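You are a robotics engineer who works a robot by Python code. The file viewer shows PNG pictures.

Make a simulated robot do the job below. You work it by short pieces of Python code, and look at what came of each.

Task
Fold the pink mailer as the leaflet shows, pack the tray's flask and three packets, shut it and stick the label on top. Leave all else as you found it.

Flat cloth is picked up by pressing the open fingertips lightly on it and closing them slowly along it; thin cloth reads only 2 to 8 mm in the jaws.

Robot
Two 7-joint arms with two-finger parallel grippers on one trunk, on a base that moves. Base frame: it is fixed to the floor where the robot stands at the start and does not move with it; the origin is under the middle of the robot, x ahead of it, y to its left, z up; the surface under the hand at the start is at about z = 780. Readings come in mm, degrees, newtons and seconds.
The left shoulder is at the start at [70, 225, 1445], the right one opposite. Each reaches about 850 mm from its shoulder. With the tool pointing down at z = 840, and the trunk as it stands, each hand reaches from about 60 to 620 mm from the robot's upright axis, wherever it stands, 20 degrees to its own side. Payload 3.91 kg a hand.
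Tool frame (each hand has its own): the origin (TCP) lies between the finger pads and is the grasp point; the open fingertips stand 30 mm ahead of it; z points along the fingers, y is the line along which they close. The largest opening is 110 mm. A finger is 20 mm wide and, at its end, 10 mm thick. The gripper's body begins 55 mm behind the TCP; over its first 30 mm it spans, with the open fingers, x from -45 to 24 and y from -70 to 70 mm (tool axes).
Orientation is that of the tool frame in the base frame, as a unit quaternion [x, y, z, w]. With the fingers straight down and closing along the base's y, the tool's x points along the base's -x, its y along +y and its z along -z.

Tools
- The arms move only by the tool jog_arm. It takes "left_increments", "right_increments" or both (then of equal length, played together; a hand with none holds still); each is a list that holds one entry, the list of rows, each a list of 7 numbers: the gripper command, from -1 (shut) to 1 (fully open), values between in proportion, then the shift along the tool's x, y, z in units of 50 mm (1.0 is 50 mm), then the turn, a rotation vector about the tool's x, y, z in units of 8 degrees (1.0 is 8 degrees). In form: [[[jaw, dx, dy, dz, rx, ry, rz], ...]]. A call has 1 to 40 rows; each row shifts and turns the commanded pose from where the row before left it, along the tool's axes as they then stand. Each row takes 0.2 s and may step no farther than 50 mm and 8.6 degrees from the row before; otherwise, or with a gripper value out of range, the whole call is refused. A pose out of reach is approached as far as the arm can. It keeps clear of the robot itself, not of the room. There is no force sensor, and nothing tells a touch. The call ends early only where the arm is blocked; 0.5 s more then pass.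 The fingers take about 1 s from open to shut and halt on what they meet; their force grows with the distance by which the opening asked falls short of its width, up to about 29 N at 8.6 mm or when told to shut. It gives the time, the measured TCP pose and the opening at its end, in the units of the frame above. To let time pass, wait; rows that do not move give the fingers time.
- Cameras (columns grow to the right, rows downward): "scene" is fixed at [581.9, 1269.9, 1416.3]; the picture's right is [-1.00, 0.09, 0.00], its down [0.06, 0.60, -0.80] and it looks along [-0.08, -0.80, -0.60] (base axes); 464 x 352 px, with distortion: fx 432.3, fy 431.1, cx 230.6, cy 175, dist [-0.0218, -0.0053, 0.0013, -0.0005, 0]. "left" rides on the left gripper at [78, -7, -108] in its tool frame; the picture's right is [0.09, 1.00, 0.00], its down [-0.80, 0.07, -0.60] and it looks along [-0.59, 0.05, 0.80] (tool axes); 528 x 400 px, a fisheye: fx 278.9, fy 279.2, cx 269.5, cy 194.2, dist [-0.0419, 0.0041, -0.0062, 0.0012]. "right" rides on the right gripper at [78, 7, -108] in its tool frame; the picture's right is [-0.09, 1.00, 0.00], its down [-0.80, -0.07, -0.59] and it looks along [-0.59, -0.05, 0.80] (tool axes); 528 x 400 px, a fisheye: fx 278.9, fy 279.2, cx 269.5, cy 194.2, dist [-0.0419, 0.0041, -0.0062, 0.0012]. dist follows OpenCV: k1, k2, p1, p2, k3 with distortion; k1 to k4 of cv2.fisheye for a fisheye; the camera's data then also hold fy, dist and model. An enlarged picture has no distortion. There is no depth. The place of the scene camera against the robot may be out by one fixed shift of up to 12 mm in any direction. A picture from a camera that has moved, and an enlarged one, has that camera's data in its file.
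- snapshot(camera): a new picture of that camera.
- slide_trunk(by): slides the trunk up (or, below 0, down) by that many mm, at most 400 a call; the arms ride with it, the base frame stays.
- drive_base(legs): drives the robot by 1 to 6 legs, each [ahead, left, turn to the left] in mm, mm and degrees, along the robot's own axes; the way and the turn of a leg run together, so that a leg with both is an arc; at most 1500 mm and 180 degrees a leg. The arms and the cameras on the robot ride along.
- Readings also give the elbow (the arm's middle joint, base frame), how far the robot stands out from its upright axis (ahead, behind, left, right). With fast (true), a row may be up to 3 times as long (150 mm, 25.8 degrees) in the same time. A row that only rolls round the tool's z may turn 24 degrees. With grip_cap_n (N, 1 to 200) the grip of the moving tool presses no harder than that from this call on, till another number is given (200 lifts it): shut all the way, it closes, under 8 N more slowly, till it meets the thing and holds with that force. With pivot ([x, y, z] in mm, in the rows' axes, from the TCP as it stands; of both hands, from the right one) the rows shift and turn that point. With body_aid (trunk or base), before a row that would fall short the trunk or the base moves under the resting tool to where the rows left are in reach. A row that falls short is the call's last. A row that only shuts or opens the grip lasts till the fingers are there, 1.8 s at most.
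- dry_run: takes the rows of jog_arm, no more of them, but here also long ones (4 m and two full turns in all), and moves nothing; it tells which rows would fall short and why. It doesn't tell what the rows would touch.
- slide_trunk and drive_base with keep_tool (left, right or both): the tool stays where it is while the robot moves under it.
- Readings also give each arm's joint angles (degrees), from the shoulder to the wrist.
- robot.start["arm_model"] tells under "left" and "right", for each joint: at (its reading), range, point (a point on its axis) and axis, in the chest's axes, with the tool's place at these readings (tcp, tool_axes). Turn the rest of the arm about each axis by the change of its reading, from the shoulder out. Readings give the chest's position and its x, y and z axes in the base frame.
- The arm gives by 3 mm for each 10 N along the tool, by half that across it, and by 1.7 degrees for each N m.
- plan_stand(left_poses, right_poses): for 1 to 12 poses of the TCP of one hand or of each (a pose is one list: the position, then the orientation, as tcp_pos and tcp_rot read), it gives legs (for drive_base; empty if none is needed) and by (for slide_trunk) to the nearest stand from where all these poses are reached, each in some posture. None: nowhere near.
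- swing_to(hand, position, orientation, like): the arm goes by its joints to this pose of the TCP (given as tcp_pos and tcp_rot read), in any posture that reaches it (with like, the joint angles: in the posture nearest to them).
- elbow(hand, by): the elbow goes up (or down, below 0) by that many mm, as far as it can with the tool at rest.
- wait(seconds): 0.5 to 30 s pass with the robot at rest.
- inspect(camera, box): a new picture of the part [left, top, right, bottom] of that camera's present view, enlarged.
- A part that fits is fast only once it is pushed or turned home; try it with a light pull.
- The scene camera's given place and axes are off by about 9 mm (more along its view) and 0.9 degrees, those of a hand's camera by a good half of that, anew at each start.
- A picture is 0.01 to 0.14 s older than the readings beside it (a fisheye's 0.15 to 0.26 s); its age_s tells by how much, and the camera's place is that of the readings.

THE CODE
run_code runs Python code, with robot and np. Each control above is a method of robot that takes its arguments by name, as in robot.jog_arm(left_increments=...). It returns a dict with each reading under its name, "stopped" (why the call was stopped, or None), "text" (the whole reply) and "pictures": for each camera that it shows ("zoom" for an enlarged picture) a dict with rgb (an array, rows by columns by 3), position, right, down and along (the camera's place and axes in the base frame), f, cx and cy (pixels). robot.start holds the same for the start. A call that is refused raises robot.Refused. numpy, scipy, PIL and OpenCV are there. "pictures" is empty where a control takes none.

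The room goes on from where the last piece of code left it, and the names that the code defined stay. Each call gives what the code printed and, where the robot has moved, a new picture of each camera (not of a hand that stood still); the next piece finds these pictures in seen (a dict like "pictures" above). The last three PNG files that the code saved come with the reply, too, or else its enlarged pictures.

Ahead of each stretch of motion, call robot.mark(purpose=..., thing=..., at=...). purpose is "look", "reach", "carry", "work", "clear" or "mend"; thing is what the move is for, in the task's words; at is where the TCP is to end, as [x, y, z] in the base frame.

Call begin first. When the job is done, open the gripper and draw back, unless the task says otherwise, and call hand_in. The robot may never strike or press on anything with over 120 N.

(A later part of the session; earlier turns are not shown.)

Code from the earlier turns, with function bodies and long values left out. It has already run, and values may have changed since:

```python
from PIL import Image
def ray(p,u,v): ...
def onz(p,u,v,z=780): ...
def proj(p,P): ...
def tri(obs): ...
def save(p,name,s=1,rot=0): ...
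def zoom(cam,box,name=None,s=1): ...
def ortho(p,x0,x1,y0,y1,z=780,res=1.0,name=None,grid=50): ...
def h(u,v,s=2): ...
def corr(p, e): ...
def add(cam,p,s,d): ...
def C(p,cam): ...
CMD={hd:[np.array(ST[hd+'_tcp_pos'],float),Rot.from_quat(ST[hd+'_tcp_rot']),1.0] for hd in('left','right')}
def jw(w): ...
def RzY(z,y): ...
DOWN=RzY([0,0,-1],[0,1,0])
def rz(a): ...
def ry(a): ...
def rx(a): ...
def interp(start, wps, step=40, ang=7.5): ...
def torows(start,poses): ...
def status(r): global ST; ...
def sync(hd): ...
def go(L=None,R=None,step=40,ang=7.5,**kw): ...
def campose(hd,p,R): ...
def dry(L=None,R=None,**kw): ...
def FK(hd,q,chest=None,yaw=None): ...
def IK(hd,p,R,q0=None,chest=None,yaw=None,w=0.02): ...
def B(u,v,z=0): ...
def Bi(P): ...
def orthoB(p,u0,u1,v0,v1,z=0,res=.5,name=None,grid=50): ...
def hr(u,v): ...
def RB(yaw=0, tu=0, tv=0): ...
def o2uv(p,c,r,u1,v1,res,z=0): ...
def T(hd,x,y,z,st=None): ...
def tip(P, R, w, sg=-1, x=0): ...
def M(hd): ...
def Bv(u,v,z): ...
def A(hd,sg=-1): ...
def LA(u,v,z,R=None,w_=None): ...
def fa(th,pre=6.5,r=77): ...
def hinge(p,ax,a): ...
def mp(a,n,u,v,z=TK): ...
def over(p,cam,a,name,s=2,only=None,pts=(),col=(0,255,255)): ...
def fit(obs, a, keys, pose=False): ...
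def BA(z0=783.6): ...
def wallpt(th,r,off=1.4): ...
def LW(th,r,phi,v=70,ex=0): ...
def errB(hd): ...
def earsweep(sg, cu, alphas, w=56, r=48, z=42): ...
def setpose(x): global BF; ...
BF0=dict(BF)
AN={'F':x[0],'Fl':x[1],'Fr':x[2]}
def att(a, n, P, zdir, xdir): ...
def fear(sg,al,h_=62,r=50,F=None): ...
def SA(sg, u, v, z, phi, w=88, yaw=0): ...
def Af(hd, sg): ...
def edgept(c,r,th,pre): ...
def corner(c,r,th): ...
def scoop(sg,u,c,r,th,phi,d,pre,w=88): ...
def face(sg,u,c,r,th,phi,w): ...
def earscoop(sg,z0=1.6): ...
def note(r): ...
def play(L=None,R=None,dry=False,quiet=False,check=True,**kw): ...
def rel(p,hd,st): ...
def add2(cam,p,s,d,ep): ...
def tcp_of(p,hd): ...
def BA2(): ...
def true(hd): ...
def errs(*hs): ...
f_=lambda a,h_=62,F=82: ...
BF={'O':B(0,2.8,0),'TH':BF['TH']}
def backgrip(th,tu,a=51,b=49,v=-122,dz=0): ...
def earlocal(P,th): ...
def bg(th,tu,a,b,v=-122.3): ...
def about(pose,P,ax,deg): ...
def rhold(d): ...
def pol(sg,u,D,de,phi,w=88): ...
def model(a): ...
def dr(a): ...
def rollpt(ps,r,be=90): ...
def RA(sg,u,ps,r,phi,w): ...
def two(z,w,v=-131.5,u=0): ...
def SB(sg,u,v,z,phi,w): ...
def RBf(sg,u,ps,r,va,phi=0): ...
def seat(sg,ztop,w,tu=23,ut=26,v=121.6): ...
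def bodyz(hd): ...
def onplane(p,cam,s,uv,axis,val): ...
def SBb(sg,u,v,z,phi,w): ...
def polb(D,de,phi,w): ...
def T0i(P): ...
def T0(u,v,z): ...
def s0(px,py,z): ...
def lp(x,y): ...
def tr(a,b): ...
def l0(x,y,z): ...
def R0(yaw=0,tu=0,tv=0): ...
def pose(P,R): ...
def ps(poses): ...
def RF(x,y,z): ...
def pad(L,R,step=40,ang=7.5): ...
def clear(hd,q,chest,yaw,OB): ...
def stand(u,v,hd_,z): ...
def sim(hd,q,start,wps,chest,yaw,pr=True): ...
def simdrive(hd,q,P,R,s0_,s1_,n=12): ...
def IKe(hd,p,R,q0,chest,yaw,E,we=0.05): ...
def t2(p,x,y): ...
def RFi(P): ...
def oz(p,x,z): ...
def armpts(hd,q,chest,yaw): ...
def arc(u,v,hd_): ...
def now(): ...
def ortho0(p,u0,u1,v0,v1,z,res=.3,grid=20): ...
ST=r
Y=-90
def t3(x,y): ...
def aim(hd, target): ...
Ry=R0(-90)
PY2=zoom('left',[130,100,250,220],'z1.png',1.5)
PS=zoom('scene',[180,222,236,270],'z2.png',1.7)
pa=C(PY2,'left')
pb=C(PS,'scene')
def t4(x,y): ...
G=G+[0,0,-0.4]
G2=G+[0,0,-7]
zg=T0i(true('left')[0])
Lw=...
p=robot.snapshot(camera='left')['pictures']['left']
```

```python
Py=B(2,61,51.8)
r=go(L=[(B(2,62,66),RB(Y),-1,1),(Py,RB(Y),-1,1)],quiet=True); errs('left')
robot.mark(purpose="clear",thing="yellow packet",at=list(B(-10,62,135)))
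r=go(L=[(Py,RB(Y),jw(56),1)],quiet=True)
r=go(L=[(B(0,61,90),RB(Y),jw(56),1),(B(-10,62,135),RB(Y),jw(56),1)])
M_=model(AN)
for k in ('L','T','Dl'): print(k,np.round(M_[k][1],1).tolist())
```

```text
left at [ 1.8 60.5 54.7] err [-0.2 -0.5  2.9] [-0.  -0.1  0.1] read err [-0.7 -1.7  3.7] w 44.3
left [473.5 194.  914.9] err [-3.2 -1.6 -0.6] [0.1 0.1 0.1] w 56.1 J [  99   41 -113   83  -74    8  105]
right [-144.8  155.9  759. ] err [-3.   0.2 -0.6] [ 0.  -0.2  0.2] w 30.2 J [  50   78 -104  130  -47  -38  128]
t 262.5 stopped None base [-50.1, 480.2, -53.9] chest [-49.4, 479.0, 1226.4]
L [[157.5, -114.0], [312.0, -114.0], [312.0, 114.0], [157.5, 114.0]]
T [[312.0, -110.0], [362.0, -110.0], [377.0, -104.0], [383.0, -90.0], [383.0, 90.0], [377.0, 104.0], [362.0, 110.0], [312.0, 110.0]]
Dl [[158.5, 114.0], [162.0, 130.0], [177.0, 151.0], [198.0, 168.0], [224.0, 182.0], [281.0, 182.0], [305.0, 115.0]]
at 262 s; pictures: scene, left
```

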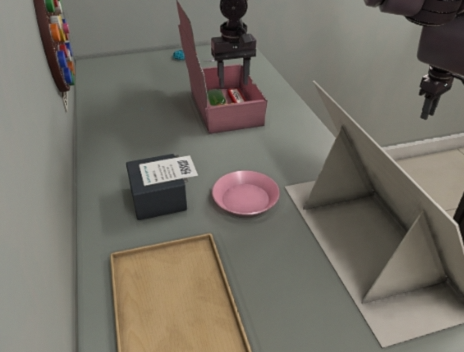

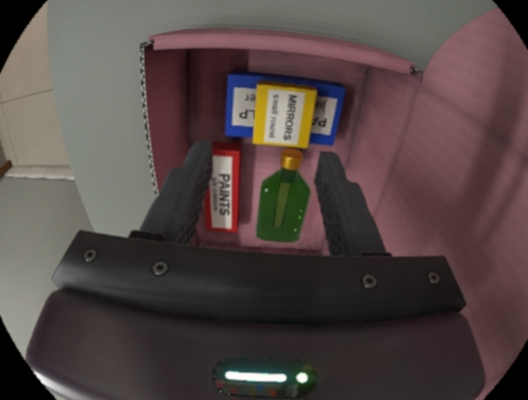

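```python
PL=robot.snapshot(camera='left')['pictures']['left']; PK=PL
over(PL,'left',AN,'z1.png',2,only=['base','F','B','L','T','Dl','Dr','Rl','Rr'])
ZS=zoom('scene',[150,0,290,140]); over(ZS,'scene',AN,'z2.png',2,only=['F','B','L','T','Dl','Dr','Sl','Rr'])
```

```text
at 262 s; pictures: z1.png, z2.png
```

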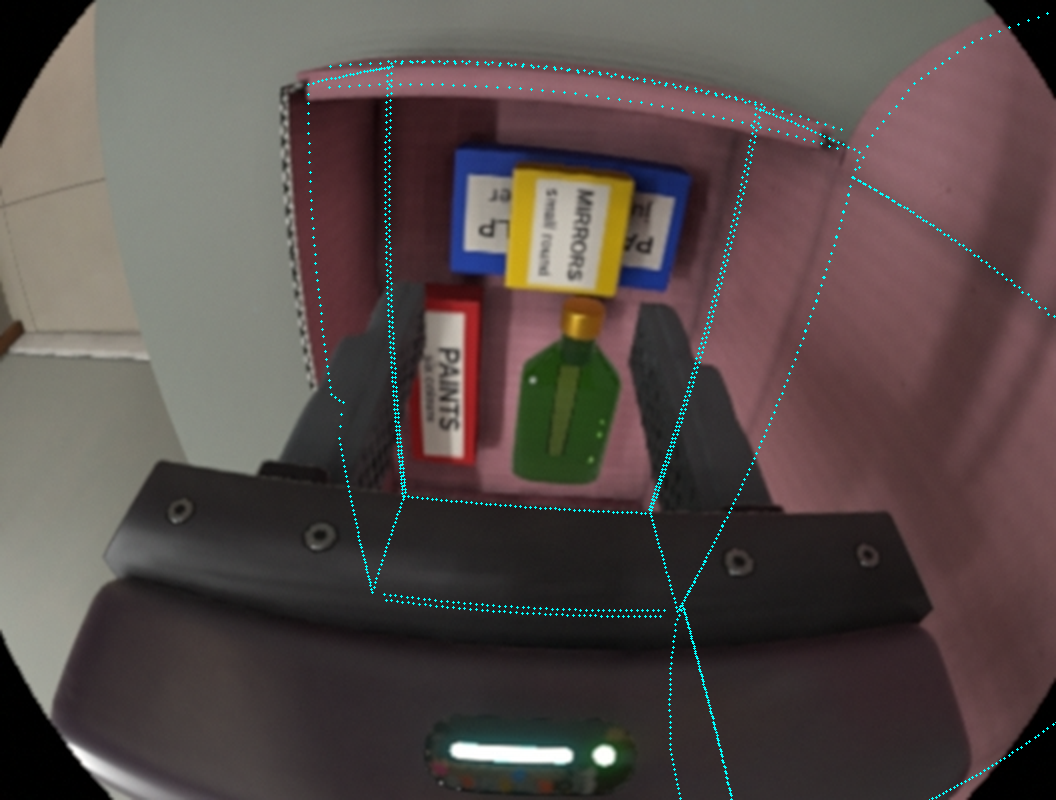

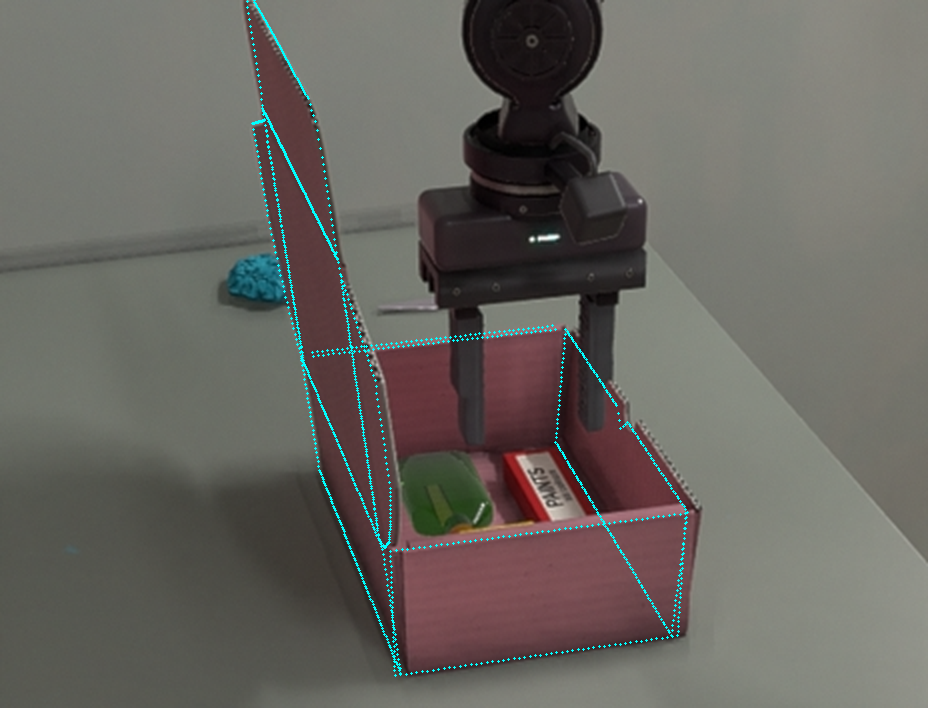

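```python
obs=[(PL,'left',2,(290,96),'F',-156,123),(PL,'left',2,(843,174),'L',157.5,114),(PL,'left',2,(312,388),'F',-156,11),
     (ZS,'scene',2,(408,673),'Sl',81,125.5),(ZS,'scene',2,(686,636),'Sl',-81,125.5),(ZS,'scene',2,(696,508),'F',-156,123),(ZS,'scene',2,(572,326),'F',-156,-123),
     (ZS,'scene',2,(384,378),'Dl',281,182),(ZS,'scene',2,(254,124),'Dr',281,-182),(ZS,'scene',2,(341,258),'L',312,114)]
x=fit(obs,AN,['F','B','L'],pose=True)
```

```text
{'F': 85.1, 'B': 83.4, 'L': 1.2, 'du': -5.6, 'dv': -1.0, 'dth': 0.3} res [-3. -6. -1.  1.  5.  7. -2.  0.  1. -3.  3.  1.  1.  1. -2.  1.  0. -1.
  3.  3.]
at 262 s; pictures: none, as the robot has not moved
```

```python
setpose(x); AN.update(F=85.1,B=83.4,L=1.2,T=0,Dl=0,Dr=0)
def flap(sg,D,L=None,Bk=None,back=0,dg=35,rs=(106,45),w=None):
    a=dict(AN); n='Dl' if sg>0 else 'Dr'; a[n]=D
    if L is not None: a['L']=L
    if Bk is not None: a['B']=Bk
    c,s=np.cos(np.radians(dg)),np.sin(np.radians(dg)); z=np.array([-c,-sg*s,0]); xx=np.array([-s,sg*c,0])
    P,R=att(a,n,np.array([157.5+rs[0],sg*(114+rs[1]),1.4])-(30+back)*z,z,xx)
    return (P,R,-1 if w is None else jw(w))
def push(g,s=56,v=-35,off=0,tu=8,L=None,yaw=0):
    a=dict(AN); a['T']=g
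    if L is not None: a['L']=L
    Hm=model(a)['T'][0]; P=(Hm@np.array([312+s,v,-off,1]))[:3]; nrm=-Hm[:3,2]
    R=RB(yaw,tu); Rb_=rz(-BF['TH'])*R
    cs=np.array([[x_,y_,30] for x_ in(-10,10) for y_ in(-10,10)]); W=Rb_.apply(cs); d=W@nrm
    wgt=np.exp(-(d-d.min())/2.5); c=(W*wgt[:,None]).sum(0)/wgt.sum(); c=c+nrm*(d.min()-c@nrm)
    return (B(*(P-c)),R,-1)
def simq(hd,q,poses,chest,yaw,show=()):
    em=0;ex=[];qs=[]
    for p,R,_ in poses:
        q,e1,e2=IK(hd,p,R,q,chest,yaw); em=max(em,e1,e2); J=FK(hd,q,chest,yaw)[2]; ex.append(T0i(J[3])); qs.append(q)
    return q,em,np.array(ex),np.array(qs)
def chain(start,wps): return interp(list(start),[w[:3] for w in wps])
for st in [(-560,90,0,1400),(-600,90,0,1380),(-560,90,0,1440),(-540,100,-10,1420)]:
    c_=stand(*st); print('==',st)
    # right
    qr=np.array(ST['right_joint angles']); P,R,_=FK('right',qr,*c_)
    seqs=[[(B(-60,-230,280),RB(60,0,15),0),flap(-1,0,back=45),flap(-1,0)],[flap(-1,d) for d in (30,60,95)],[flap(-1,95,L=l) for l in (15,30,45)]]
    cur=(P,R,0)
    for s_ in seqs:
        qr,em,ex,qs=simq('right',qr,chain(cur,s_),*c_); cur=s_[-1]; print(' R',np.round(qr),'err %.1f'%em,'elb',np.round(ex[-1]),'minv',round(ex[:,1].min()))
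    ql,_,_=IK('left',B(-10,62,135),RB(-90),[75,35,-100,85,-60,-10,50],*c_); cur=(B(-10,62,135),RB(-90),0)
    seqs=[[(B(10,30,340),RB(-50,8),0),push(0,s=90,off=10,yaw=-45),push(0,yaw=-45)],[push(g,yaw=-45) for g in (30,60,90,115,135)],[(B(20,100,330),RB(-70,0,-15),0),flap(1,0,back=45),flap(1,0)],[flap(1,d) for d in (30,60,95)],[flap(1,95,L=l) for l in (15,30,45)]]
    for s_ in seqs:
        ql,em,ex,qs=simq('left',ql,chain(cur,s_),*c_); cur=s_[-1]; print(' L',np.round(ql),'err %.1f'%em,'elb',np.round(ex[-1]),'minz',round(ex[:,2].min()))
```

```text
{'O': array([491.1, 134.1, 780.5]), 'TH': np.float64(9.479041187904823)}
== (-560, 90, 0, 1400)
 R [  78.   27. -121.   29.  -55.   60.   19.] err 0.0 elb [-222. -256.  553.] minv -431
 R [ 62.  51. -86. 100. -51. -41. 129.] err 0.0 elb [-308. -356.  525.] minv -391
 R [  45.   37. -132.   86.   82.  -48.   66.] err 0.0 elb [-323. -305.  436.] minv -380
 L [  92.  -21. -112.   33.  -67.   13.  103.] err 28.3 elb [-217.  189.  624.] minz 525
 L [ 50. -21. -37.  38. -57. -76.  51.] err 14.2 elb [-267.  195.  457.] minz 457
 L [ 47.  -9.  33.  34. -63. -87. -41.] err 58.4 elb [-261.  276.  430.] minz 398
 L [ 22.   6. -50.  88.  18. -80.  36.] err 0.0 elb [-365.  331.  347.] minz 327
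 L [  25.    9. -101.   69.   78.  -40.   42.] err 0.0 elb [-368.  343.  347.] minz 347
== (-600, 90, 0, 1380)
 R [  77.   18. -137.   15.  -33.   77.   40.] err 0.0 elb [-252. -217.  519.] minv -430
 R [ 76.  46. -99.  93. -51. -33. 134.] err 0.0 elb [-315. -338.  543.] minv -374
 R [  60.   33. -145.   87.   77.  -57.   78.] err 0.0 elb [-316. -291.  456.] minv -365
 L [  99.  -21. -129.   36.  -53.   29.  114.] err 40.2 elb [-257.  192.  630.] minz 524
 L [ 54. -21. -34.  34. -51. -75.  42.] err 28.0 elb [-296.  196.  453.] minz 453
 L [ 57.  -5.  29.  18. -47. -81. -53.] err 41.5 elb [-268.  298.  454.] minz 439
 L [ 26.   1. -44.  82.  17. -79.  31.] err 0.0 elb [-385.  308.  336.] minz 319
 L [ 24.  10. -91.  71.  70. -37.  39.] err 0.0 elb [-408.  347.  327.] minz 327
== (-560, 90, 0, 1440)
 R [  72.   22. -127.   22.  -42.   65.   27.] err 0.0 elb [-223. -236.  563.] minv -430
 R [ 59.  49. -89.  95. -42. -42. 123.] err 0.0 elb [-309. -349.  550.] minv -381
 R [  41.   33. -132.   76.   79.  -48.   74.] err 0.0 elb [-327. -285.  455.] minv -368
 L [ 60. -21. -31.  30. -50. -73.  38.] err 23.1 elb [-242.  197.  537.] minz 537
 L [ 46. -21. -38.  37. -39. -75.  34.] err 12.6 elb [-282.  195.  479.] minz 479
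 L [  44.  -19.   31.   42.   22.  -89. -120.] err 0.0 elb [-280.  224.  465.] minz 406
 L [ 14.  -8. -41.  78.  46. -66.  -1.] err 0.0 elb [-402.  262.  377.] minz 368
 L [ -1.  -1. -57.  65.  56.  -2.  24.] err 0.0 elb [-486.  293.  360.] minz 359
== (-540, 100, -10, 1420)
 R [  74.   10. -136.   16.  -34.   73.   36.] err 0.0 elb [-239. -220.  543.] minv -431
 R [ 67.  39. -96.  93. -46. -39. 126.] err 0.0 elb [-316. -343.  543.] minv -376
 R [  52.   25. -145.   79.   77.  -52.   77.] err 0.0 elb [-324. -285.  458.] minv -365
 L [  95.  -19. -129.   35.  -64.   28.  115.] err 0.1 elb [-176.  152.  650.] minz 531
 L [  89.  -12. -126.   55.  -58.   10.  127.] err 0.0 elb [-161.  179.  622.] minz 622
 L [  87.   33. -132.   69.  -19.   36.   64.] err 0.0 elb [-152.  412.  614.] minz 614
 L [  74.   22. -105.   90.  -64.  -44.  169.] err 0.0 elb [-146.  353.  559.] minz 559
 L [  61.    5. -137.   84.  -24.  -97.  170.] err 0.0 elb [-179.  277.  481.] minz 481
at 262 s; pictures: none, as the robot has not moved
```

```python
Snow=(-529,419,-64.4,1224)
def RFs(st,x,y,z):
    return T0(st[0],st[1],0)*[1,1,0]+rz(BF0['TH']+st[2]).apply([x,y,z])
for st in [(-560,70,0,1420),(-580,70,0,1400),(-560,60,-8,1420),(-540,60,0,1430)]:
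    c_=stand(*st); print('==',st)
    dz=st[3]-1224
    P0=CMD['left'][0]+[0,0,dz]
    ql=simdrive('left',ST['left_joint angles'],P0,CMD['left'][1],Snow[:3]+(st[3],),st,20)
    cur=(P0,CMD['left'][1],0)
    seqs=[[(B(30,170,330),RB(-90,0,-20),0),flap(1,0,back=45),flap(1,0)],[flap(1,d) for d in (30,60,95)],[flap(1,95,L=l) for l in (15,30,45)]]
    for s_ in seqs:
        ql,em,ex,qs=simq('left',ql,chain(cur,s_),*c_); cur=s_[-1]; print(' L',np.round(ql),'err %.1f'%em,'elb',np.round(ex[-1]),'minz',round(ex[:,2].min()))
    qr=np.array(ST['right_joint angles']); P,R,_=FK('right',qr,*c_); cur=(P,R,0)
    seqs=[[(B(-80,-110,330),RB(40,8),0),push(0,s=90,off=10,yaw=60,v=30),push(0,yaw=60,v=30)],[push(g,yaw=60,v=30) for g in (30,60,90,115,135)],[(B(20,-100,330),RB(70,0,15),0),flap(-1,0,back=45),flap(-1,0)],[flap(-1,d) for d in (30,60,95)],[flap(-1,95,L=l) for l in (15,30,45)]]
    for s_ in seqs:
        qr,em,ex,qs=simq('right',qr,chain(cur,s_),*c_); cur=s_[-1]; print(' R',np.round(qr),'err %.1f'%em,'elb',np.round(ex[-1]),'minv',round(ex[:,1].min()))
```

```text
== (-560, 70, 0, 1420)
drive q [ 100.    2. -112.   76.  -71.   15.   73.] 0.0 elb [-193.  287.  683.] board 285/3
 L [  78.   16. -118.   43.  -40.   45.   45.] err 0.0 elb [-205.  357.  570.] minz 570
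 L [ 63.  17. -88.  81. -60. -50. 143.] err 0.0 elb [-230.  363.  506.] minz 506
 L [  66.   -4. -145.   80.  -21.  -89.  170.] err 0.1 elb [-224.  264.  503.] minz 503
 R [  89.    7. -100.   52.  -75.   -0.   77.] err 0.0 elb [-190. -172.  629.] minv -442
 R [  79.   16. -103.   72.  -68.  -12.   87.] err 0.0 elb [-202. -219.  581.] minv -223
 R [  77.   26. -122.   32.  -48.   58.   26.] err 0.0 elb [-223. -273.  566.] minv -362
 R [ 61.  47. -89.  97. -48. -43. 129.] err 0.0 elb [-297. -362.  535.] minv -400
 R [  44.   31. -133.   80.   82.  -51.   68.] err 0.0 elb [-317. -300.  441.] minv -382
== (-580, 70, 0, 1400)
drive q [  99.    0. -114.   70.  -70.   17.   70.] 0.0 elb [-213.  276.  661.] board 274/3
 L [  79.   12. -120.   36.  -40.   50.   45.] err 0.0 elb [-220.  338.  556.] minz 556
 L [ 67.  16. -90.  79. -62. -46. 145.] err 0.0 elb [-238.  356.  508.] minz 508
 L [  69.   -2. -144.   83.  -16.  -87.  164.] err 0.0 elb [-235.  274.  500.] minz 500
 R [  92.    2. -105.   44.  -75.    7.   74.] err 0.0 elb [-210. -150.  625.] minv -442
 R [  84.   14. -106.   68.  -67.   -6.   86.] err 0.0 elb [-217. -208.  581.] minv -213
 R [  79.   23. -128.   27.  -43.   65.   32.] err 0.0 elb [-235. -258.  552.] minv -350
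 R [ 69.  45. -94.  95. -51. -39. 133.] err 0.0 elb [-300. -355.  538.] minv -395
 R [  55.   28. -145.   83.   82.  -59.   74.] err 0.0 elb [-300. -289.  451.] minv -378
== (-560, 60, -8, 1420)
drive q [ 100.   17. -112.   88.  -71.   11.   78.] 0.0 elb [-164.  299.  684.] board 285/3
 L [  79.   33. -115.   57.  -38.   39.   45.] err 0.0 elb [-187.  383.  581.] minz 581
 L [ 63.  29. -89.  90. -62. -50. 151.] err 0.0 elb [-202.  366.  518.] minz 518
 L [  66.    6. -144.   86.  -17.  -94.  169.] err 0.0 elb [-193.  255.  502.] minz 502
 R [  90.  -14. -114.   33.  -71.   15.   74.] err 0.0 elb [-226. -125.  635.] minv -465
 R [  84.   -1. -113.   61.  -63.   -1.   87.] err 0.0 elb [-225. -193.  600.] minv -199
 R [  75.   10. -136.   20.  -29.   69.   43.] err 0.0 elb [-246. -250.  548.] minv -347
 R [ 71.  33. -99.  89. -48. -38. 133.] err 0.0 elb [-297. -352.  550.] minv -394
 R [  53.   20. -145.   77.   76.  -58.   78.] err 0.0 elb [-319. -295.  454.] minv -372
== (-540, 60, 0, 1430)
drive q [ 100.    6. -111.   83.  -71.   12.   76.] 0.0 elb [-173.  295.  694.] board 291/3
 L [  77.   21. -116.   50.  -39.   40.   45.] err 0.0 elb [-192.  373.  580.] minz 580
 L [ 60.  20. -88.  85. -59. -53. 143.] err 0.0 elb [-220.  368.  506.] minz 506
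 L [  64.   -3. -145.   81.  -21.  -92.  170.] err 2.1 elb [-209.  259.  503.] minz 503
 R [ 87.   9. -99.  58. -75.  -4.  81.] err 0.0 elb [-171. -191.  632.] minv -451
 R [  78.   16. -102.   75.  -68.  -14.   89.] err 0.0 elb [-184. -229.  583.] minv -233
 R [  75.   31. -114.   41.  -51.   49.   23.] err 0.0 elb [-215. -306.  575.] minv -380
 R [ 56.  47. -85.  99. -47. -47. 127.] err 0.0 elb [-288. -373.  529.] minv -413
 R [  34.   33. -122.   80.   82.  -43.   62.] err 0.0 elb [-332. -314.  427.] minv -391
at 262 s; pictures: none, as the robot has not moved
```

```python
st=(-560,70,0,1400); c_=stand(*st)
for hd,sg_ in (('left',1),('right',-1)):
  for g in ([78,16,-118,43,-40,45,45],[80,20,-90,45,-70,20,25],[60,20,-60,40,-80,-20,0],[55,15,-35,40,-75,-50,-20],[50,10,-30,40,-30,-85,-60],[50,15,-40,40,30,-85,-110],[55,20,-60,40,70,-50,-130]):
    f0=flap(sg_,0); q,e1,e2=IK(hd,f0[0],f0[1],g,*c_); print(hd,np.round(q),round(e1,1),np.round(T0i(FK(hd,q,*c_)[2][3])))
    if e1>1: continue
    cur=f0
    for s_ in [[flap(sg_,d) for d in (30,60,95)],[flap(sg_,95,L=l) for l in (15,30,45)]]:
        q0_=q; q,em,ex,qs=simq(hd,q,chain(cur,s_),*c_); cur=s_[-1]; print('      ',np.round(q),'err %.1f'%em,'elb',np.round(ex[-1]),'maxstep',round(np.abs(np.diff(np.vstack([q0_,qs]),axis=0)).max()),'minJ6',round(qs[:,5].min()))
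```

```text
left [  80.   18. -117.   47.  -41.   43.   45.] 0.0 [-204.  368.  563.]
       [ 67.  17. -90.  83. -65. -48. 149.] err 0.0 elb [-221.  362.  504.] maxstep 10 minJ6 -48
       [  68.   -1. -143.   85.  -21.  -90.  168.] err 0.0 elb [-217.  274.  495.] maxstep 12 minJ6 -90
left [ 72.  14. -93.  33. -65.  32.  22.] 0.0 [-208.  346.  531.]
       [ 47.  17. -65.  83. -63. -65. 127.] err 0.0 elb [-269.  364.  429.] maxstep 16 minJ6 -65
       [  69.   -1. -145.   85.  -10.  -91.  159.] err 0.0 elb [-217.  277.  497.] maxstep 19 minJ6 -91
left [ 70.   7. -73.  16. -77.  17.   4.] 0.1 [-207.  310.  521.]
       [ 35.  15. -51.  86. -50. -74. 103.] err 0.0 elb [-312.  355.  386.] maxstep 27 minJ6 -74
       [  69.   -1. -145.   85.  -10.  -91.  159.] err 0.0 elb [-217.  277.  497.] maxstep 26 minJ6 -91
left [ 62.   5. -10.   8. -78. -42. -20.] 0.0 [-216.  315.  499.]
       [ 25.  12. -46.  90. -19. -79.  69.] err 0.0 elb [-353.  344.  357.] maxstep 25 minJ6 -79
       [  51.    2. -145.   71.   82.  -78.   70.] err 1.8 elb [-265.  295.  420.] maxstep 32 minJ6 -81
left [ 53.   1.  18.  20. -75. -70. -27.] 0.0 [-238.  303.  457.]
       [ 21.  10. -46.  91.   4. -80.  47.] err 0.0 elb [-369.  332.  348.] maxstep 15 minJ6 -80
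       [  32.   12. -113.   71.   81.  -48.   47.] err 0.0 elb [-339.  336.  363.] maxstep 19 minJ6 -75
left [  42.  -19.   26.   51.   30.  -97. -124.] 0.0 [-283.  204.  421.]
       [ 19.   4. -47.  89.  33. -78.  18.] err 26.5 elb [-381.  302.  340.] maxstep 111 minJ6 -97
       [ 10.  12. -79.  75.  69. -22.  31.] err 0.0 elb [-433.  336.  328.] maxstep 11 minJ6 -71
left [  48.  -18.   26.   42.   52.  -94. -145.] 0.0 [-263.  208.  442.]
       [ 19.   4. -47.  89.  33. -78.  18.] err 26.5 elb [-381.  302.  340.] maxstep 111 minJ6 -97
       [ 10.  12. -79.  75.  69. -22.  31.] err 0.0 elb [-433.  336.  328.] maxstep 11 minJ6 -71
right [  82.   30. -127.   42.  -40.   57.   35.] 0.0 [-227. -294.  572.]
       [ 73.  47. -99.  99. -50. -39. 137.] err 0.0 elb [-281. -361.  551.] maxstep 11 minJ6 -39
       [  43.   35. -128.   86.   82.  -47.   62.] err 0.0 elb [-327. -317.  425.] maxstep 34 minJ6 -63
right [  77.   26. -115.   29.  -60.   55.   16.] 0.0 [-221. -270.  549.]
       [ 58.  48. -81.  99. -54. -45. 129.] err 0.0 elb [-305. -365.  508.] maxstep 17 minJ6 -45
       [  42.   36. -128.   86.   82.  -47.   62.] err 0.0 elb [-328. -317.  425.] maxstep 32 minJ6 -59
right [  76.   23. -113.   23.  -65.   55.   10.] 0.1 [-217. -256.  542.]
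       [ 54.  48. -76.  99. -54. -46. 126.] err 0.0 elb [-311. -364.  497.] maxstep 20 minJ6 -46
       [  42.   36. -128.   86.   82.  -47.   62.] err 0.0 elb [-328. -317.  425.] maxstep 32 minJ6 -58
right [  75.   23. -113.   22.  -66.   55.   10.] 0.1 [-217. -254.  541.]
       [ 54.  47. -75.  99. -55. -46. 126.] err 0.0 elb [-312. -364.  496.] maxstep 21 minJ6 -46
       [  42.   36. -128.   86.   82.  -47.   62.] err 0.0 elb [-328. -317.  425.] maxstep 32 minJ6 -58
right [ 60.  19.  29.   4. -70. -77. -48.] 0.0 [-239. -263.  494.]
       [ 73.  -6. -99.   4. -73.  -5. 111.] err 102.5 elb [-208. -103.  531.] maxstep 28 minJ6 -49
       [  43.   35. -128.   86.   82.  -47.   62.] err 136.9 elb [-327. -317.  425.] maxstep 105 minJ6 -63
right [  46.   -2.   33.   46.   30. -105. -137.] 0.0 [-263. -156.  422.]
       [  1.   5. -13. 102.  19. -74.   1.] err 2.3 elb [-462. -178.  321.] maxstep 94 minJ6 -105
       [-26.   9. -17.  96.  22.   2.  11.] err 0.0 elb [-601. -195.  342.] maxstep 14 minJ6 -64
right [  52.    1.   29.   35.   54. -103. -158.] 0.0 [-244. -168.  447.]
       [  1.   5. -13. 102.  19. -74.   1.] err 2.3 elb [-462. -177.  321.] maxstep 95 minJ6 -105
       [-26.   9. -17.  96.  22.   2.  11.] err 0.0 elb [-601. -195.  342.] maxstep 14 minJ6 -64
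at 262 s; pictures: none, as the robot has not moved
```

```python
for st in [(-560,45,0,1410),(-560,45,0,1440),(-590,45,0,1400),(-540,45,0,1440),(-560,45,6,1420),(-570,70,8,1420),(-590,45,0,1350)]:
  c_=stand(*st); print(st)
  for hd,sg_,g in (('left',1,[78,16,-118,43,-40,45,45]),('right',-1,[77,26,-122,32,-48,58,26])):
    f0=flap(sg_,0); q,e1,e2=IK(hd,f0[0],f0[1],g,*c_); q0_=q
    q,em,ex,qs=simq(hd,q,chain(f0,[flap(sg_,d) for d in (30,60)]+[flap(sg_,85,L=4),flap(sg_,95,L=12)]+[flap(sg_,95,L=l) for l in (27,41)]),*c_)
    print('  ',hd,np.round(q0_),round(e1,1),'->',np.round(q),'err %.1f'%em,'elb v',round(ex[:,1].min()),round(ex[:,1].max()),'maxstep',round(np.abs(np.diff(np.vstack([q0_,qs]),axis=0)).max()))
```

```text
(-560, 45, 0, 1410)
   left [  80.   19. -118.   45.  -40.   45.   43.] 0.0 -> [  72.    3. -145.   89.  -14.  -87.  162.] err 0.0 elb v 272 442 maxstep 16
   right [  78.   28. -118.   38.  -49.   53.   27.] 0.0 -> [  56.   27. -145.   87.   81.  -63.   73.] err 0.0 elb v -419 -305 maxstep 30
(-560, 45, 0, 1440)
   left [  76.   15. -120.   38.  -38.   48.   43.] 0.0 -> [  67.   -0. -145.   82.  -21.  -85.  170.] err 2.1 elb v 256 434 maxstep 27
   right [  74.   23. -120.   30.  -46.   56.   28.] 0.0 -> [  52.   24. -145.   80.   76.  -63.   80.] err 0.0 elb v -412 -295 maxstep 27
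(-590, 45, 0, 1400)
   left [  79.   11. -125.   31.  -37.   56.   46.] 0.0 -> [  74.    4. -145.   88.   -7.  -83.  155.] err 0.0 elb v 280 427 maxstep 14
   right [  77.   19. -128.   23.  -43.   65.   33.] 0.0 -> [  61.   27. -145.   88.   71.  -64.   81.] err 0.0 elb v -406 -308 maxstep 26
(-540, 45, 0, 1440)
   left [  76.   21. -117.   48.  -38.   42.   43.] 0.0 -> [  66.    0. -145.   84.  -21.  -88.  170.] err 1.7 elb v 258 445 maxstep 24
   right [  75.   30. -116.   42.  -47.   49.   27.] 0.0 -> [  47.   26. -140.   81.   82.  -59.   71.] err 0.0 elb v -421 -303 maxstep 29
(-560, 45, 6, 1420)
   left [  77.    4. -126.   30.  -36.   55.   46.] 0.0 -> [  71.   -5. -145.   83.  -23.  -82.  170.] err 1.7 elb v 265 428 maxstep 24
   right [  77.   40. -114.   48.  -48.   48.   28.] 0.0 -> [  40.   38. -124.   88.   82.  -51.   62.] err 0.0 elb v -420 -317 maxstep 31
(-570, 70, 8, 1420)
   left [  73.   -6. -136.   17.  -23.   63.   60.] 0.0 -> [  69.   -8. -145.   78.  -11.  -80.  157.] err 0.0 elb v 286 420 maxstep 19
   right [  77.   41. -116.   42.  -48.   52.   25.] 0.0 -> [  44.   41. -131.   88.   82.  -53.   68.] err 0.0 elb v -399 -305 maxstep 31
(-590, 45, 0, 1350)
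   left [  86.   16. -121.   41.  -44.   52.   45.] 0.0 -> [  79.    8. -137.   97.  -26.  -85.  166.] err 0.0 elb v 298 438 maxstep 12
   right [  85.   23. -124.   33.  -53.   61.   28.] 0.0 -> [  67.   31. -145.   98.   76.  -65.   72.] err 0.0 elb v -416 -327 maxstep 38
at 262 s; pictures: none, as the robot has not moved
```

```python
robot.mark(purpose="reach",thing="lid's flaps",at=list(flap(1,0)[0]))
r=robot.slide_trunk(by=176); ST=r
for hd in ('left','right'): CMD[hd][0]=CMD[hd][0]+[0,0,176]
hd0=ST['robot x, y, heading'][2]
Rw=[(RF(450,-150,1110),rz(hd0)*ry(-8)*rz(40)*DOWN,-1)]
q=sim('right',ST['right_joint angles'],CMD['right'],Rw,*now())
print('elbow in robot frame',np.round(RFi(FK('right',q,*now())[2][3])), np.round(T0i(ST['left_tcp_pos'])))
print(dry(R=Rw)['text'])
```

```text
[-469.  -52.  329.] q [ 91.  42. -96. 111. -82.  -9. 119.] err 0.0 elb [-769.  -34.  621.] board 463/4 lid 478/4
elbow in robot frame [ 304. -412. 1402.] [-65.  43. 310.]
every row is in reach
at 265 s; pictures: scene, right, left
```

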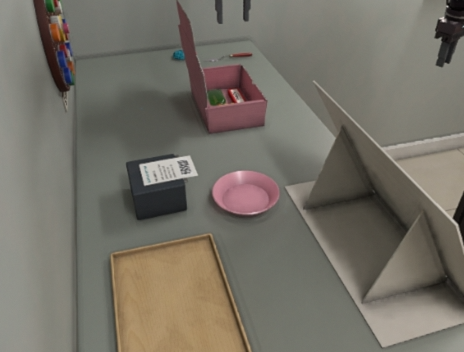

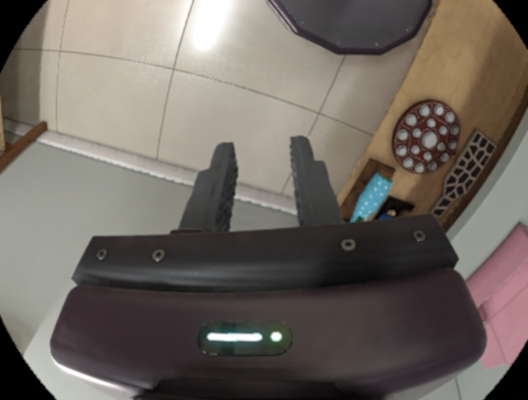

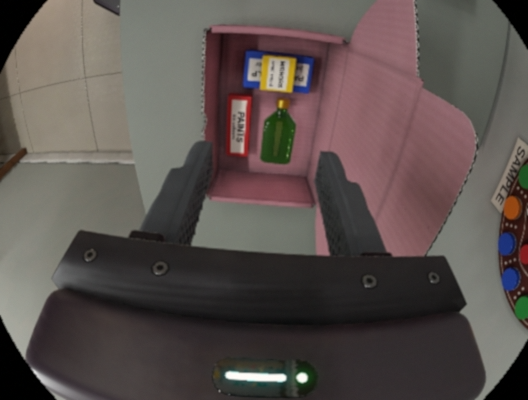

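```python
PTOP=seen['left']
Rw=[(RF(455,-185,1110),rz(hd0)*ry(-8)*rz(40)*DOWN,-1)]
r=go(R=Rw,grip_cap_n=200); print(np.round(RFi(ST['right_elbow'])),ST['stands out'])
assert ST['stands out'][3]<525
leg=arc(-585,50,0); print(leg)
r=robot.drive_base(legs=[leg],keep_tool='left'); ST=r
for hd in ('left','right'): sync(hd)
print(r['text']); print(np.round(T0i(np.r_[ST['robot x, y, heading'][:2],0])),np.round(T0i(ST['left_tcp_pos'])),np.round(T0i(ST['left_elbow'])),np.round(T0i(ST['right_elbow'])))
```

```text
left [ 474.4  193.4 1091.2] err [-2.3 -2.2 -0.3] [ 0.1 -0.1  0.1] w 56.1 J [ 100   41 -114   84  -74    9  106]
right [  66.6    3.2 1107.7] err [-2.  -0.4 -2.3] [ 0.1 -0.3 -0.1] w 0.0 J [ 102   48 -109  114  -74   -5  116]
t 267.4 stopped None base [-50.0, 480.2, -53.9] chest [-48.2, 478.5, 1397.3]
[ 278. -435. 1434.] [595.0, 265.0, 486.0, 507.0]
[156.85891310616222, -360.69337399537744, 64.28943412415666]
clock: 277.1
left_tcp_pos: [480.6, 211.6, 1091.2]
left_tcp_rot: [0.642, 0.767, -0.001, 0.0]
left_grip_width: 56.1
left_joint angles: [100.1, 3.3, -114.5, 74.1, -69.3, 16.0, 70.5]
left_elbow: [285.0, 411.4, 1446.9]
right_tcp_pos: [454.5, 22.6, 1107.0]
right_tcp_rot: [-0.429, 0.901, -0.014, 0.07]
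right_grip_width: 0.0
right_joint angles: [101.1, 47.8, -109.4, 113.9, -73.0, -5.2, 115.3]
right_elbow: [331.2, -250.0, 1436.2]
trunk travel left (down, up): [-896.0, 44.0]
robot x, y, heading: [-28.8, 117.8, 11.2]
stands out: [578.0, 265.0, 296.0, 509.0]
chest position: [-24.3, 119.9, 1401.5]
chest axes: [[0.9808, 0.1952, -0.0045], [-0.1952, 0.9808, 0.0015], [0.0047, -0.0006, 1.0]]
cut short: leg 1
[-573.   58. -781.] [-55.  59. 310.] [-212.  291.  666.] [-286. -368.  655.]
at 277 s; pictures: scene, right, left
```

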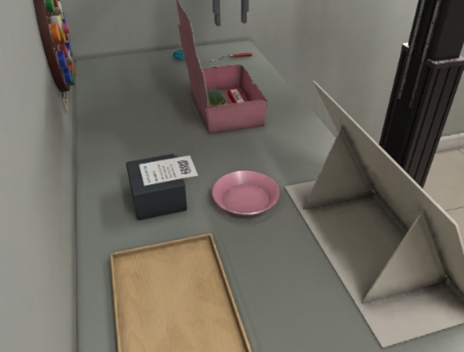

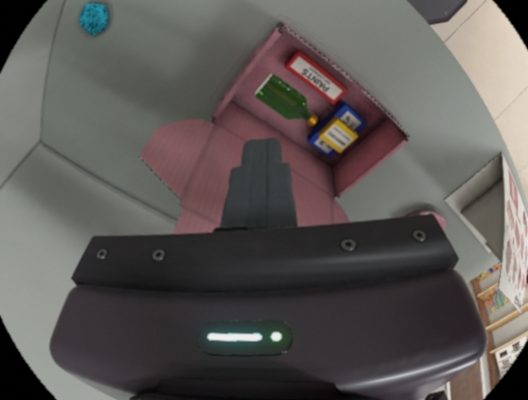

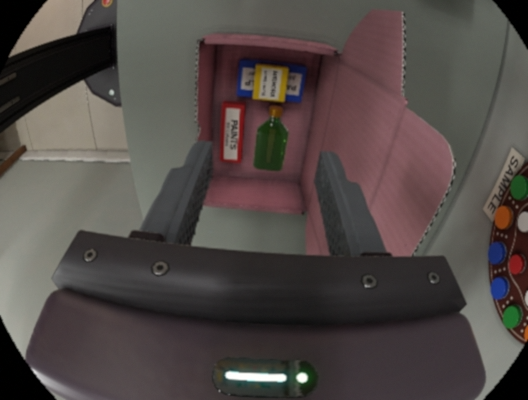

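```python
PL=seen['left']; PR=seen['right']
over(PL,'left',AN,'z1.png',2,only=['base','F','B','L','T','Dl','Dr','Rl','Rr'])
over(PR,'right',AN,'z2.png',2,only=['base','F','B','L','T','Dl','Dr','Rl','Rr'])
ZS=zoom('scene',[150,0,290,140]); over(ZS,'scene',AN,'z3.png',2,only=['F','B','L','T','Dl','Dr','Sl','Rr'])
```

```text
at 277 s; pictures: z1.png, z2.png, z3.png
```

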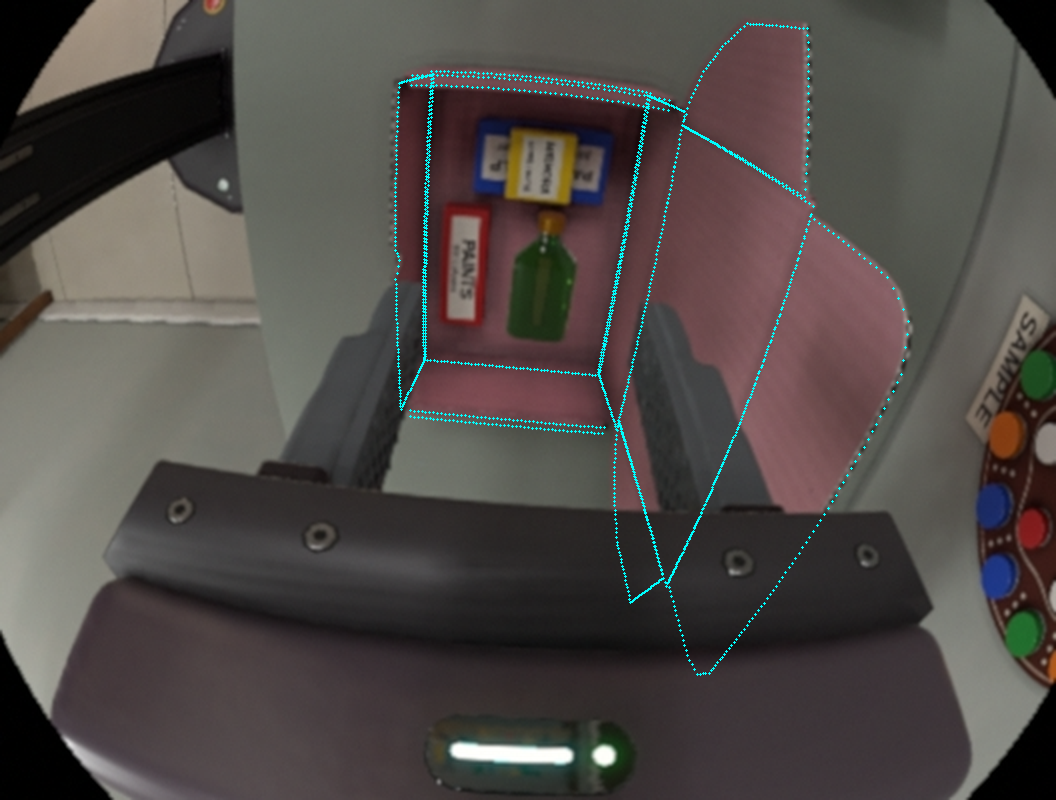

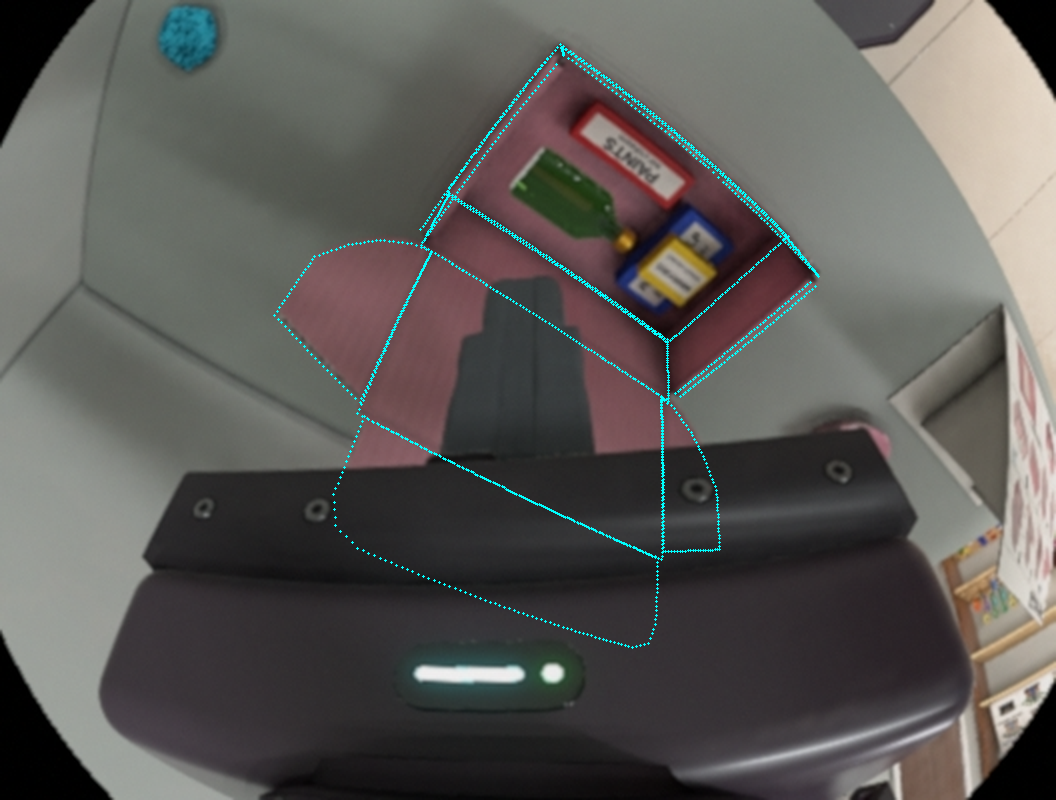

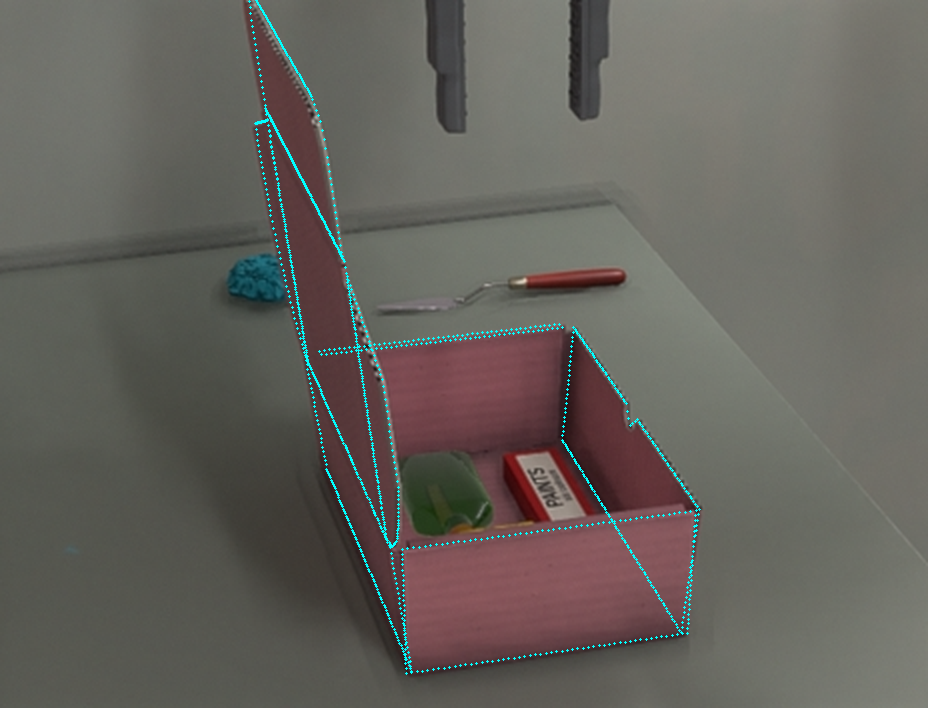

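```python
VP=55; YP=60
Lw=[(B(15,185,305),RB(-90,0,-20),jw(30),5),flap(1,0,back=55,w=30)+(3,),flap(1,0,back=25,w=30)+(2,)]
Rw=[(B(-20,-60,345),RB(50,8),-1,3),(B(70,20,350),RB(YP,8),-1,4),push(0,s=88,off=9,yaw=YP,v=VP)+(3,)]
for w in Lw+Rw: print(np.round(Bi(w[0])))
q=sim('left',ST['left_joint angles'],CMD['left'],Lw,*now()); q=sim('right',ST['right_joint angles'],CMD['right'],Rw,*now())
a_=interp(CMD['left'],Lw); b_=interp(CMD['right'],Rw)
def handpts(P,R): return P+R.apply([[x,y,z] for x in(-45,-10,24) for y in(-64,0,64) for z in(-55,-85,-120)]+[[0,y,z] for y in(-30,30) for z in(-30,0,30)]+[[x,y,-110] for x in (60,100) for y in (-25,25)]+[[x,y,z] for x,y in((45,0),(-45,0),(0,45),(0,-45)) for z in (-150,-190,-230)])
def hh(a_,b_):
    n=max(len(a_),len(b_)); a_=a_+[a_[-1]]*(n-len(a_)); b_=b_+[b_[-1]]*(n-len(b_))
    return [int(np.linalg.norm(handpts(*x[:2])[:,None]-handpts(*y[:2])[None],axis=2).min()) for x,y in zip(a_,b_)]
print(hh(a_,b_)); print(dry(L=Lw,R=Rw)['text'])
```

```text
[ 15. 185. 305.]
[105. 208. 254.]
[102. 191. 230.]
[-20. -60. 345.]
[ 70.  20. 350.]
[131.  58. 351.]
[-41. 166. 305.] q [  97.   33. -114.   87.  -54.   19.   56.] err 0.0 elb [-249.  437.  648.] board 146/3 lid 80/4
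[ 49. 187. 254.] q [  86.   19. -121.   45.  -43.   51.   44.] err 0.0 elb [-219.  369.  591.] board 143/3 lid 82/2
[ 46. 170. 229.] q [  83.   16. -120.   42.  -41.   50.   45.] err 0.0 elb [-218.  355.  575.] board 170/1 lid 52/2
[-80. -79. 345.] q [ 102.   36. -108.  104.  -74.   -0.  108.] err 0.0 elb [-249. -325.  669.] board 420/4 lid 135/4
[ 11.  -0. 350.] q [ 101.   14. -110.   73.  -73.    8.   91.] err 0.0 elb [-207. -215.  671.] board 367/4 lid 95/2
[ 72.  37. 351.] q [  98.   -4. -117.   42.  -72.   20.   81.] err 0.0 elb [-204. -121.  656.] board 357/4 lid 88/2
[72, 84, 97, 106, 113, 113, 112, 120, 112, 107]
every row is in reach
at 277 s; pictures: scene
```

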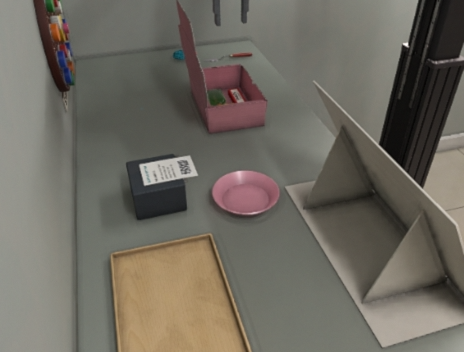

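```python
robot.mark(purpose="reach",thing="lid's left dust flap and front tuck",at=list(flap(1,0)[0]))
r=go(L=Lw,R=Rw); errs()
over(robot.snapshot(camera='left')['pictures']['left'],'left',AN,'z1.png',2,only=['L','T','Dl','Dr'])
```

```text
left [ 559.9  337.6 1011.7] err [-0.7 -1.3  1.4] [-0.3 -0.1 -0.2] w 30.3 J [  82   17 -116   43  -46   46   41]
right [ 610.9  215.8 1133.4] err [0.6 2.6 1.5] [-0.3 -0.2  0.1] w 0.0 J [  99   -4 -117   44  -72   19   82]
t 280.6 stopped None base [-28.9, 117.9, 11.2] chest [-25.1, 122.3, 1401.9]
left at [102.5 189.  231.1] err [ 0.2 -1.6  1.3] [-0.3 -0.1 -0.2] read err [-0.9 -1.2  1.4] w 30.3
right at [131.5  62.4 353.4] err [1. 4. 2.] [-0.1 -0.1  0.1] read err [1.1 2.5 1.5] w 0.0
at 281 s; pictures: scene, right, left, z1.png
```

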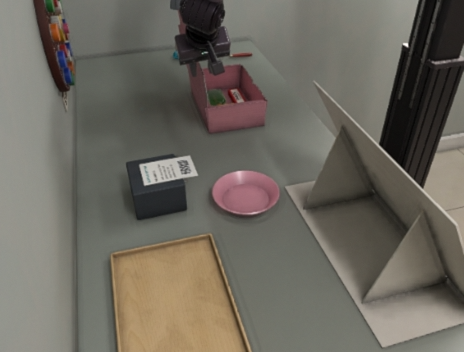

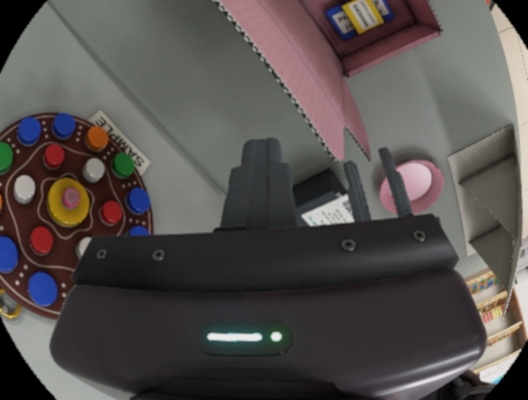

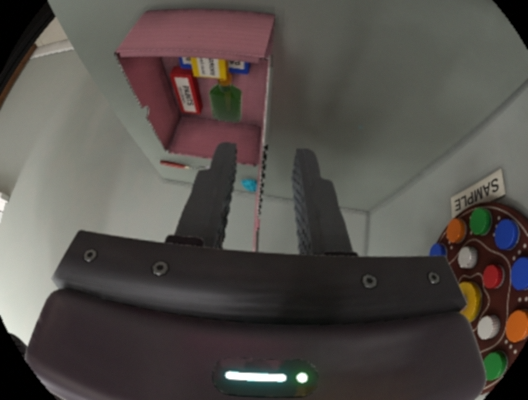

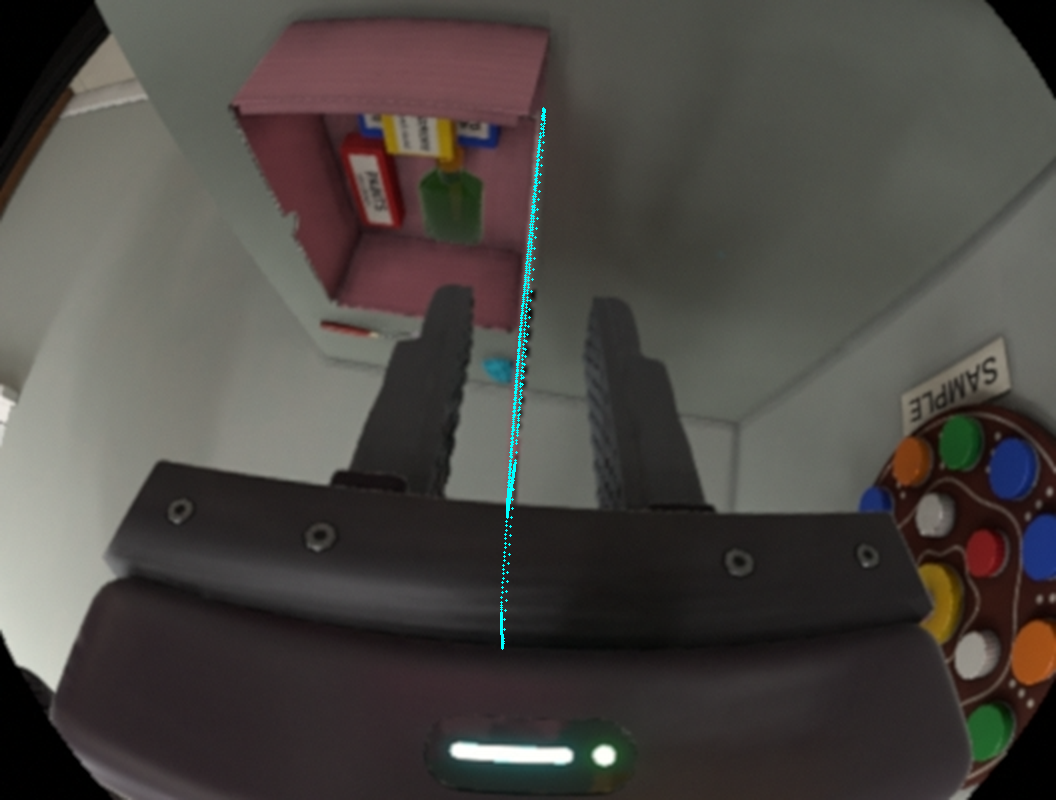

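```python
r=go(L=[flap(1,0,w=12)+(1,),flap(1,0)+(3,)],R=[push(0,s=56,off=7,yaw=YP,v=VP)+(2,)],quiet=True)
print(ST['left_grip_width'])
robot.mark(purpose="work",thing="lid's front tuck",at=list(push(135,yaw=YP,v=VP)[0]))
r=go(R=[push(g,yaw=YP,v=VP)+(1,) for g in (8,22,36,50)]); errs()
PL=robot.snapshot(camera='left')['pictures']['left']; a_=dict(AN,T=50)
over(PL,'left',a_,'z1.png',2,only=['L','T','Dl','Dr','F','Rr','Rl'])
```

```text
4.6
left [557.5 324.1 989.5] err [-3.5 -0.4 -0.4] [-0.1 -0.1 -0.7] w 4.5 J [  79   14 -116   40  -44   46   41]
right [ 553.3  206.2 1091.5] err [-0.6  2.7  5.1] [ 0.  -0.7  0.1] w 0.0 J [  98    6 -113   67  -68    8   94]
t 283.2 stopped None base [-28.9, 117.9, 11.2] chest [-26.8, 122.1, 1401.4]
left at [ 97.2 175.7 210.3] err [-3.1 -0.5  0.9] [-0.1 -0.1 -0.8] read err [-3.5  0.2 -0.4] w 4.5
right at [ 73.   61.  312.8] err [-0.4  3.   7. ] [ 0.1 -0.6  0.1] read err [-0.2  2.8  5.1] w 0.0
at 283 s; pictures: scene, right, left, z1.png
```

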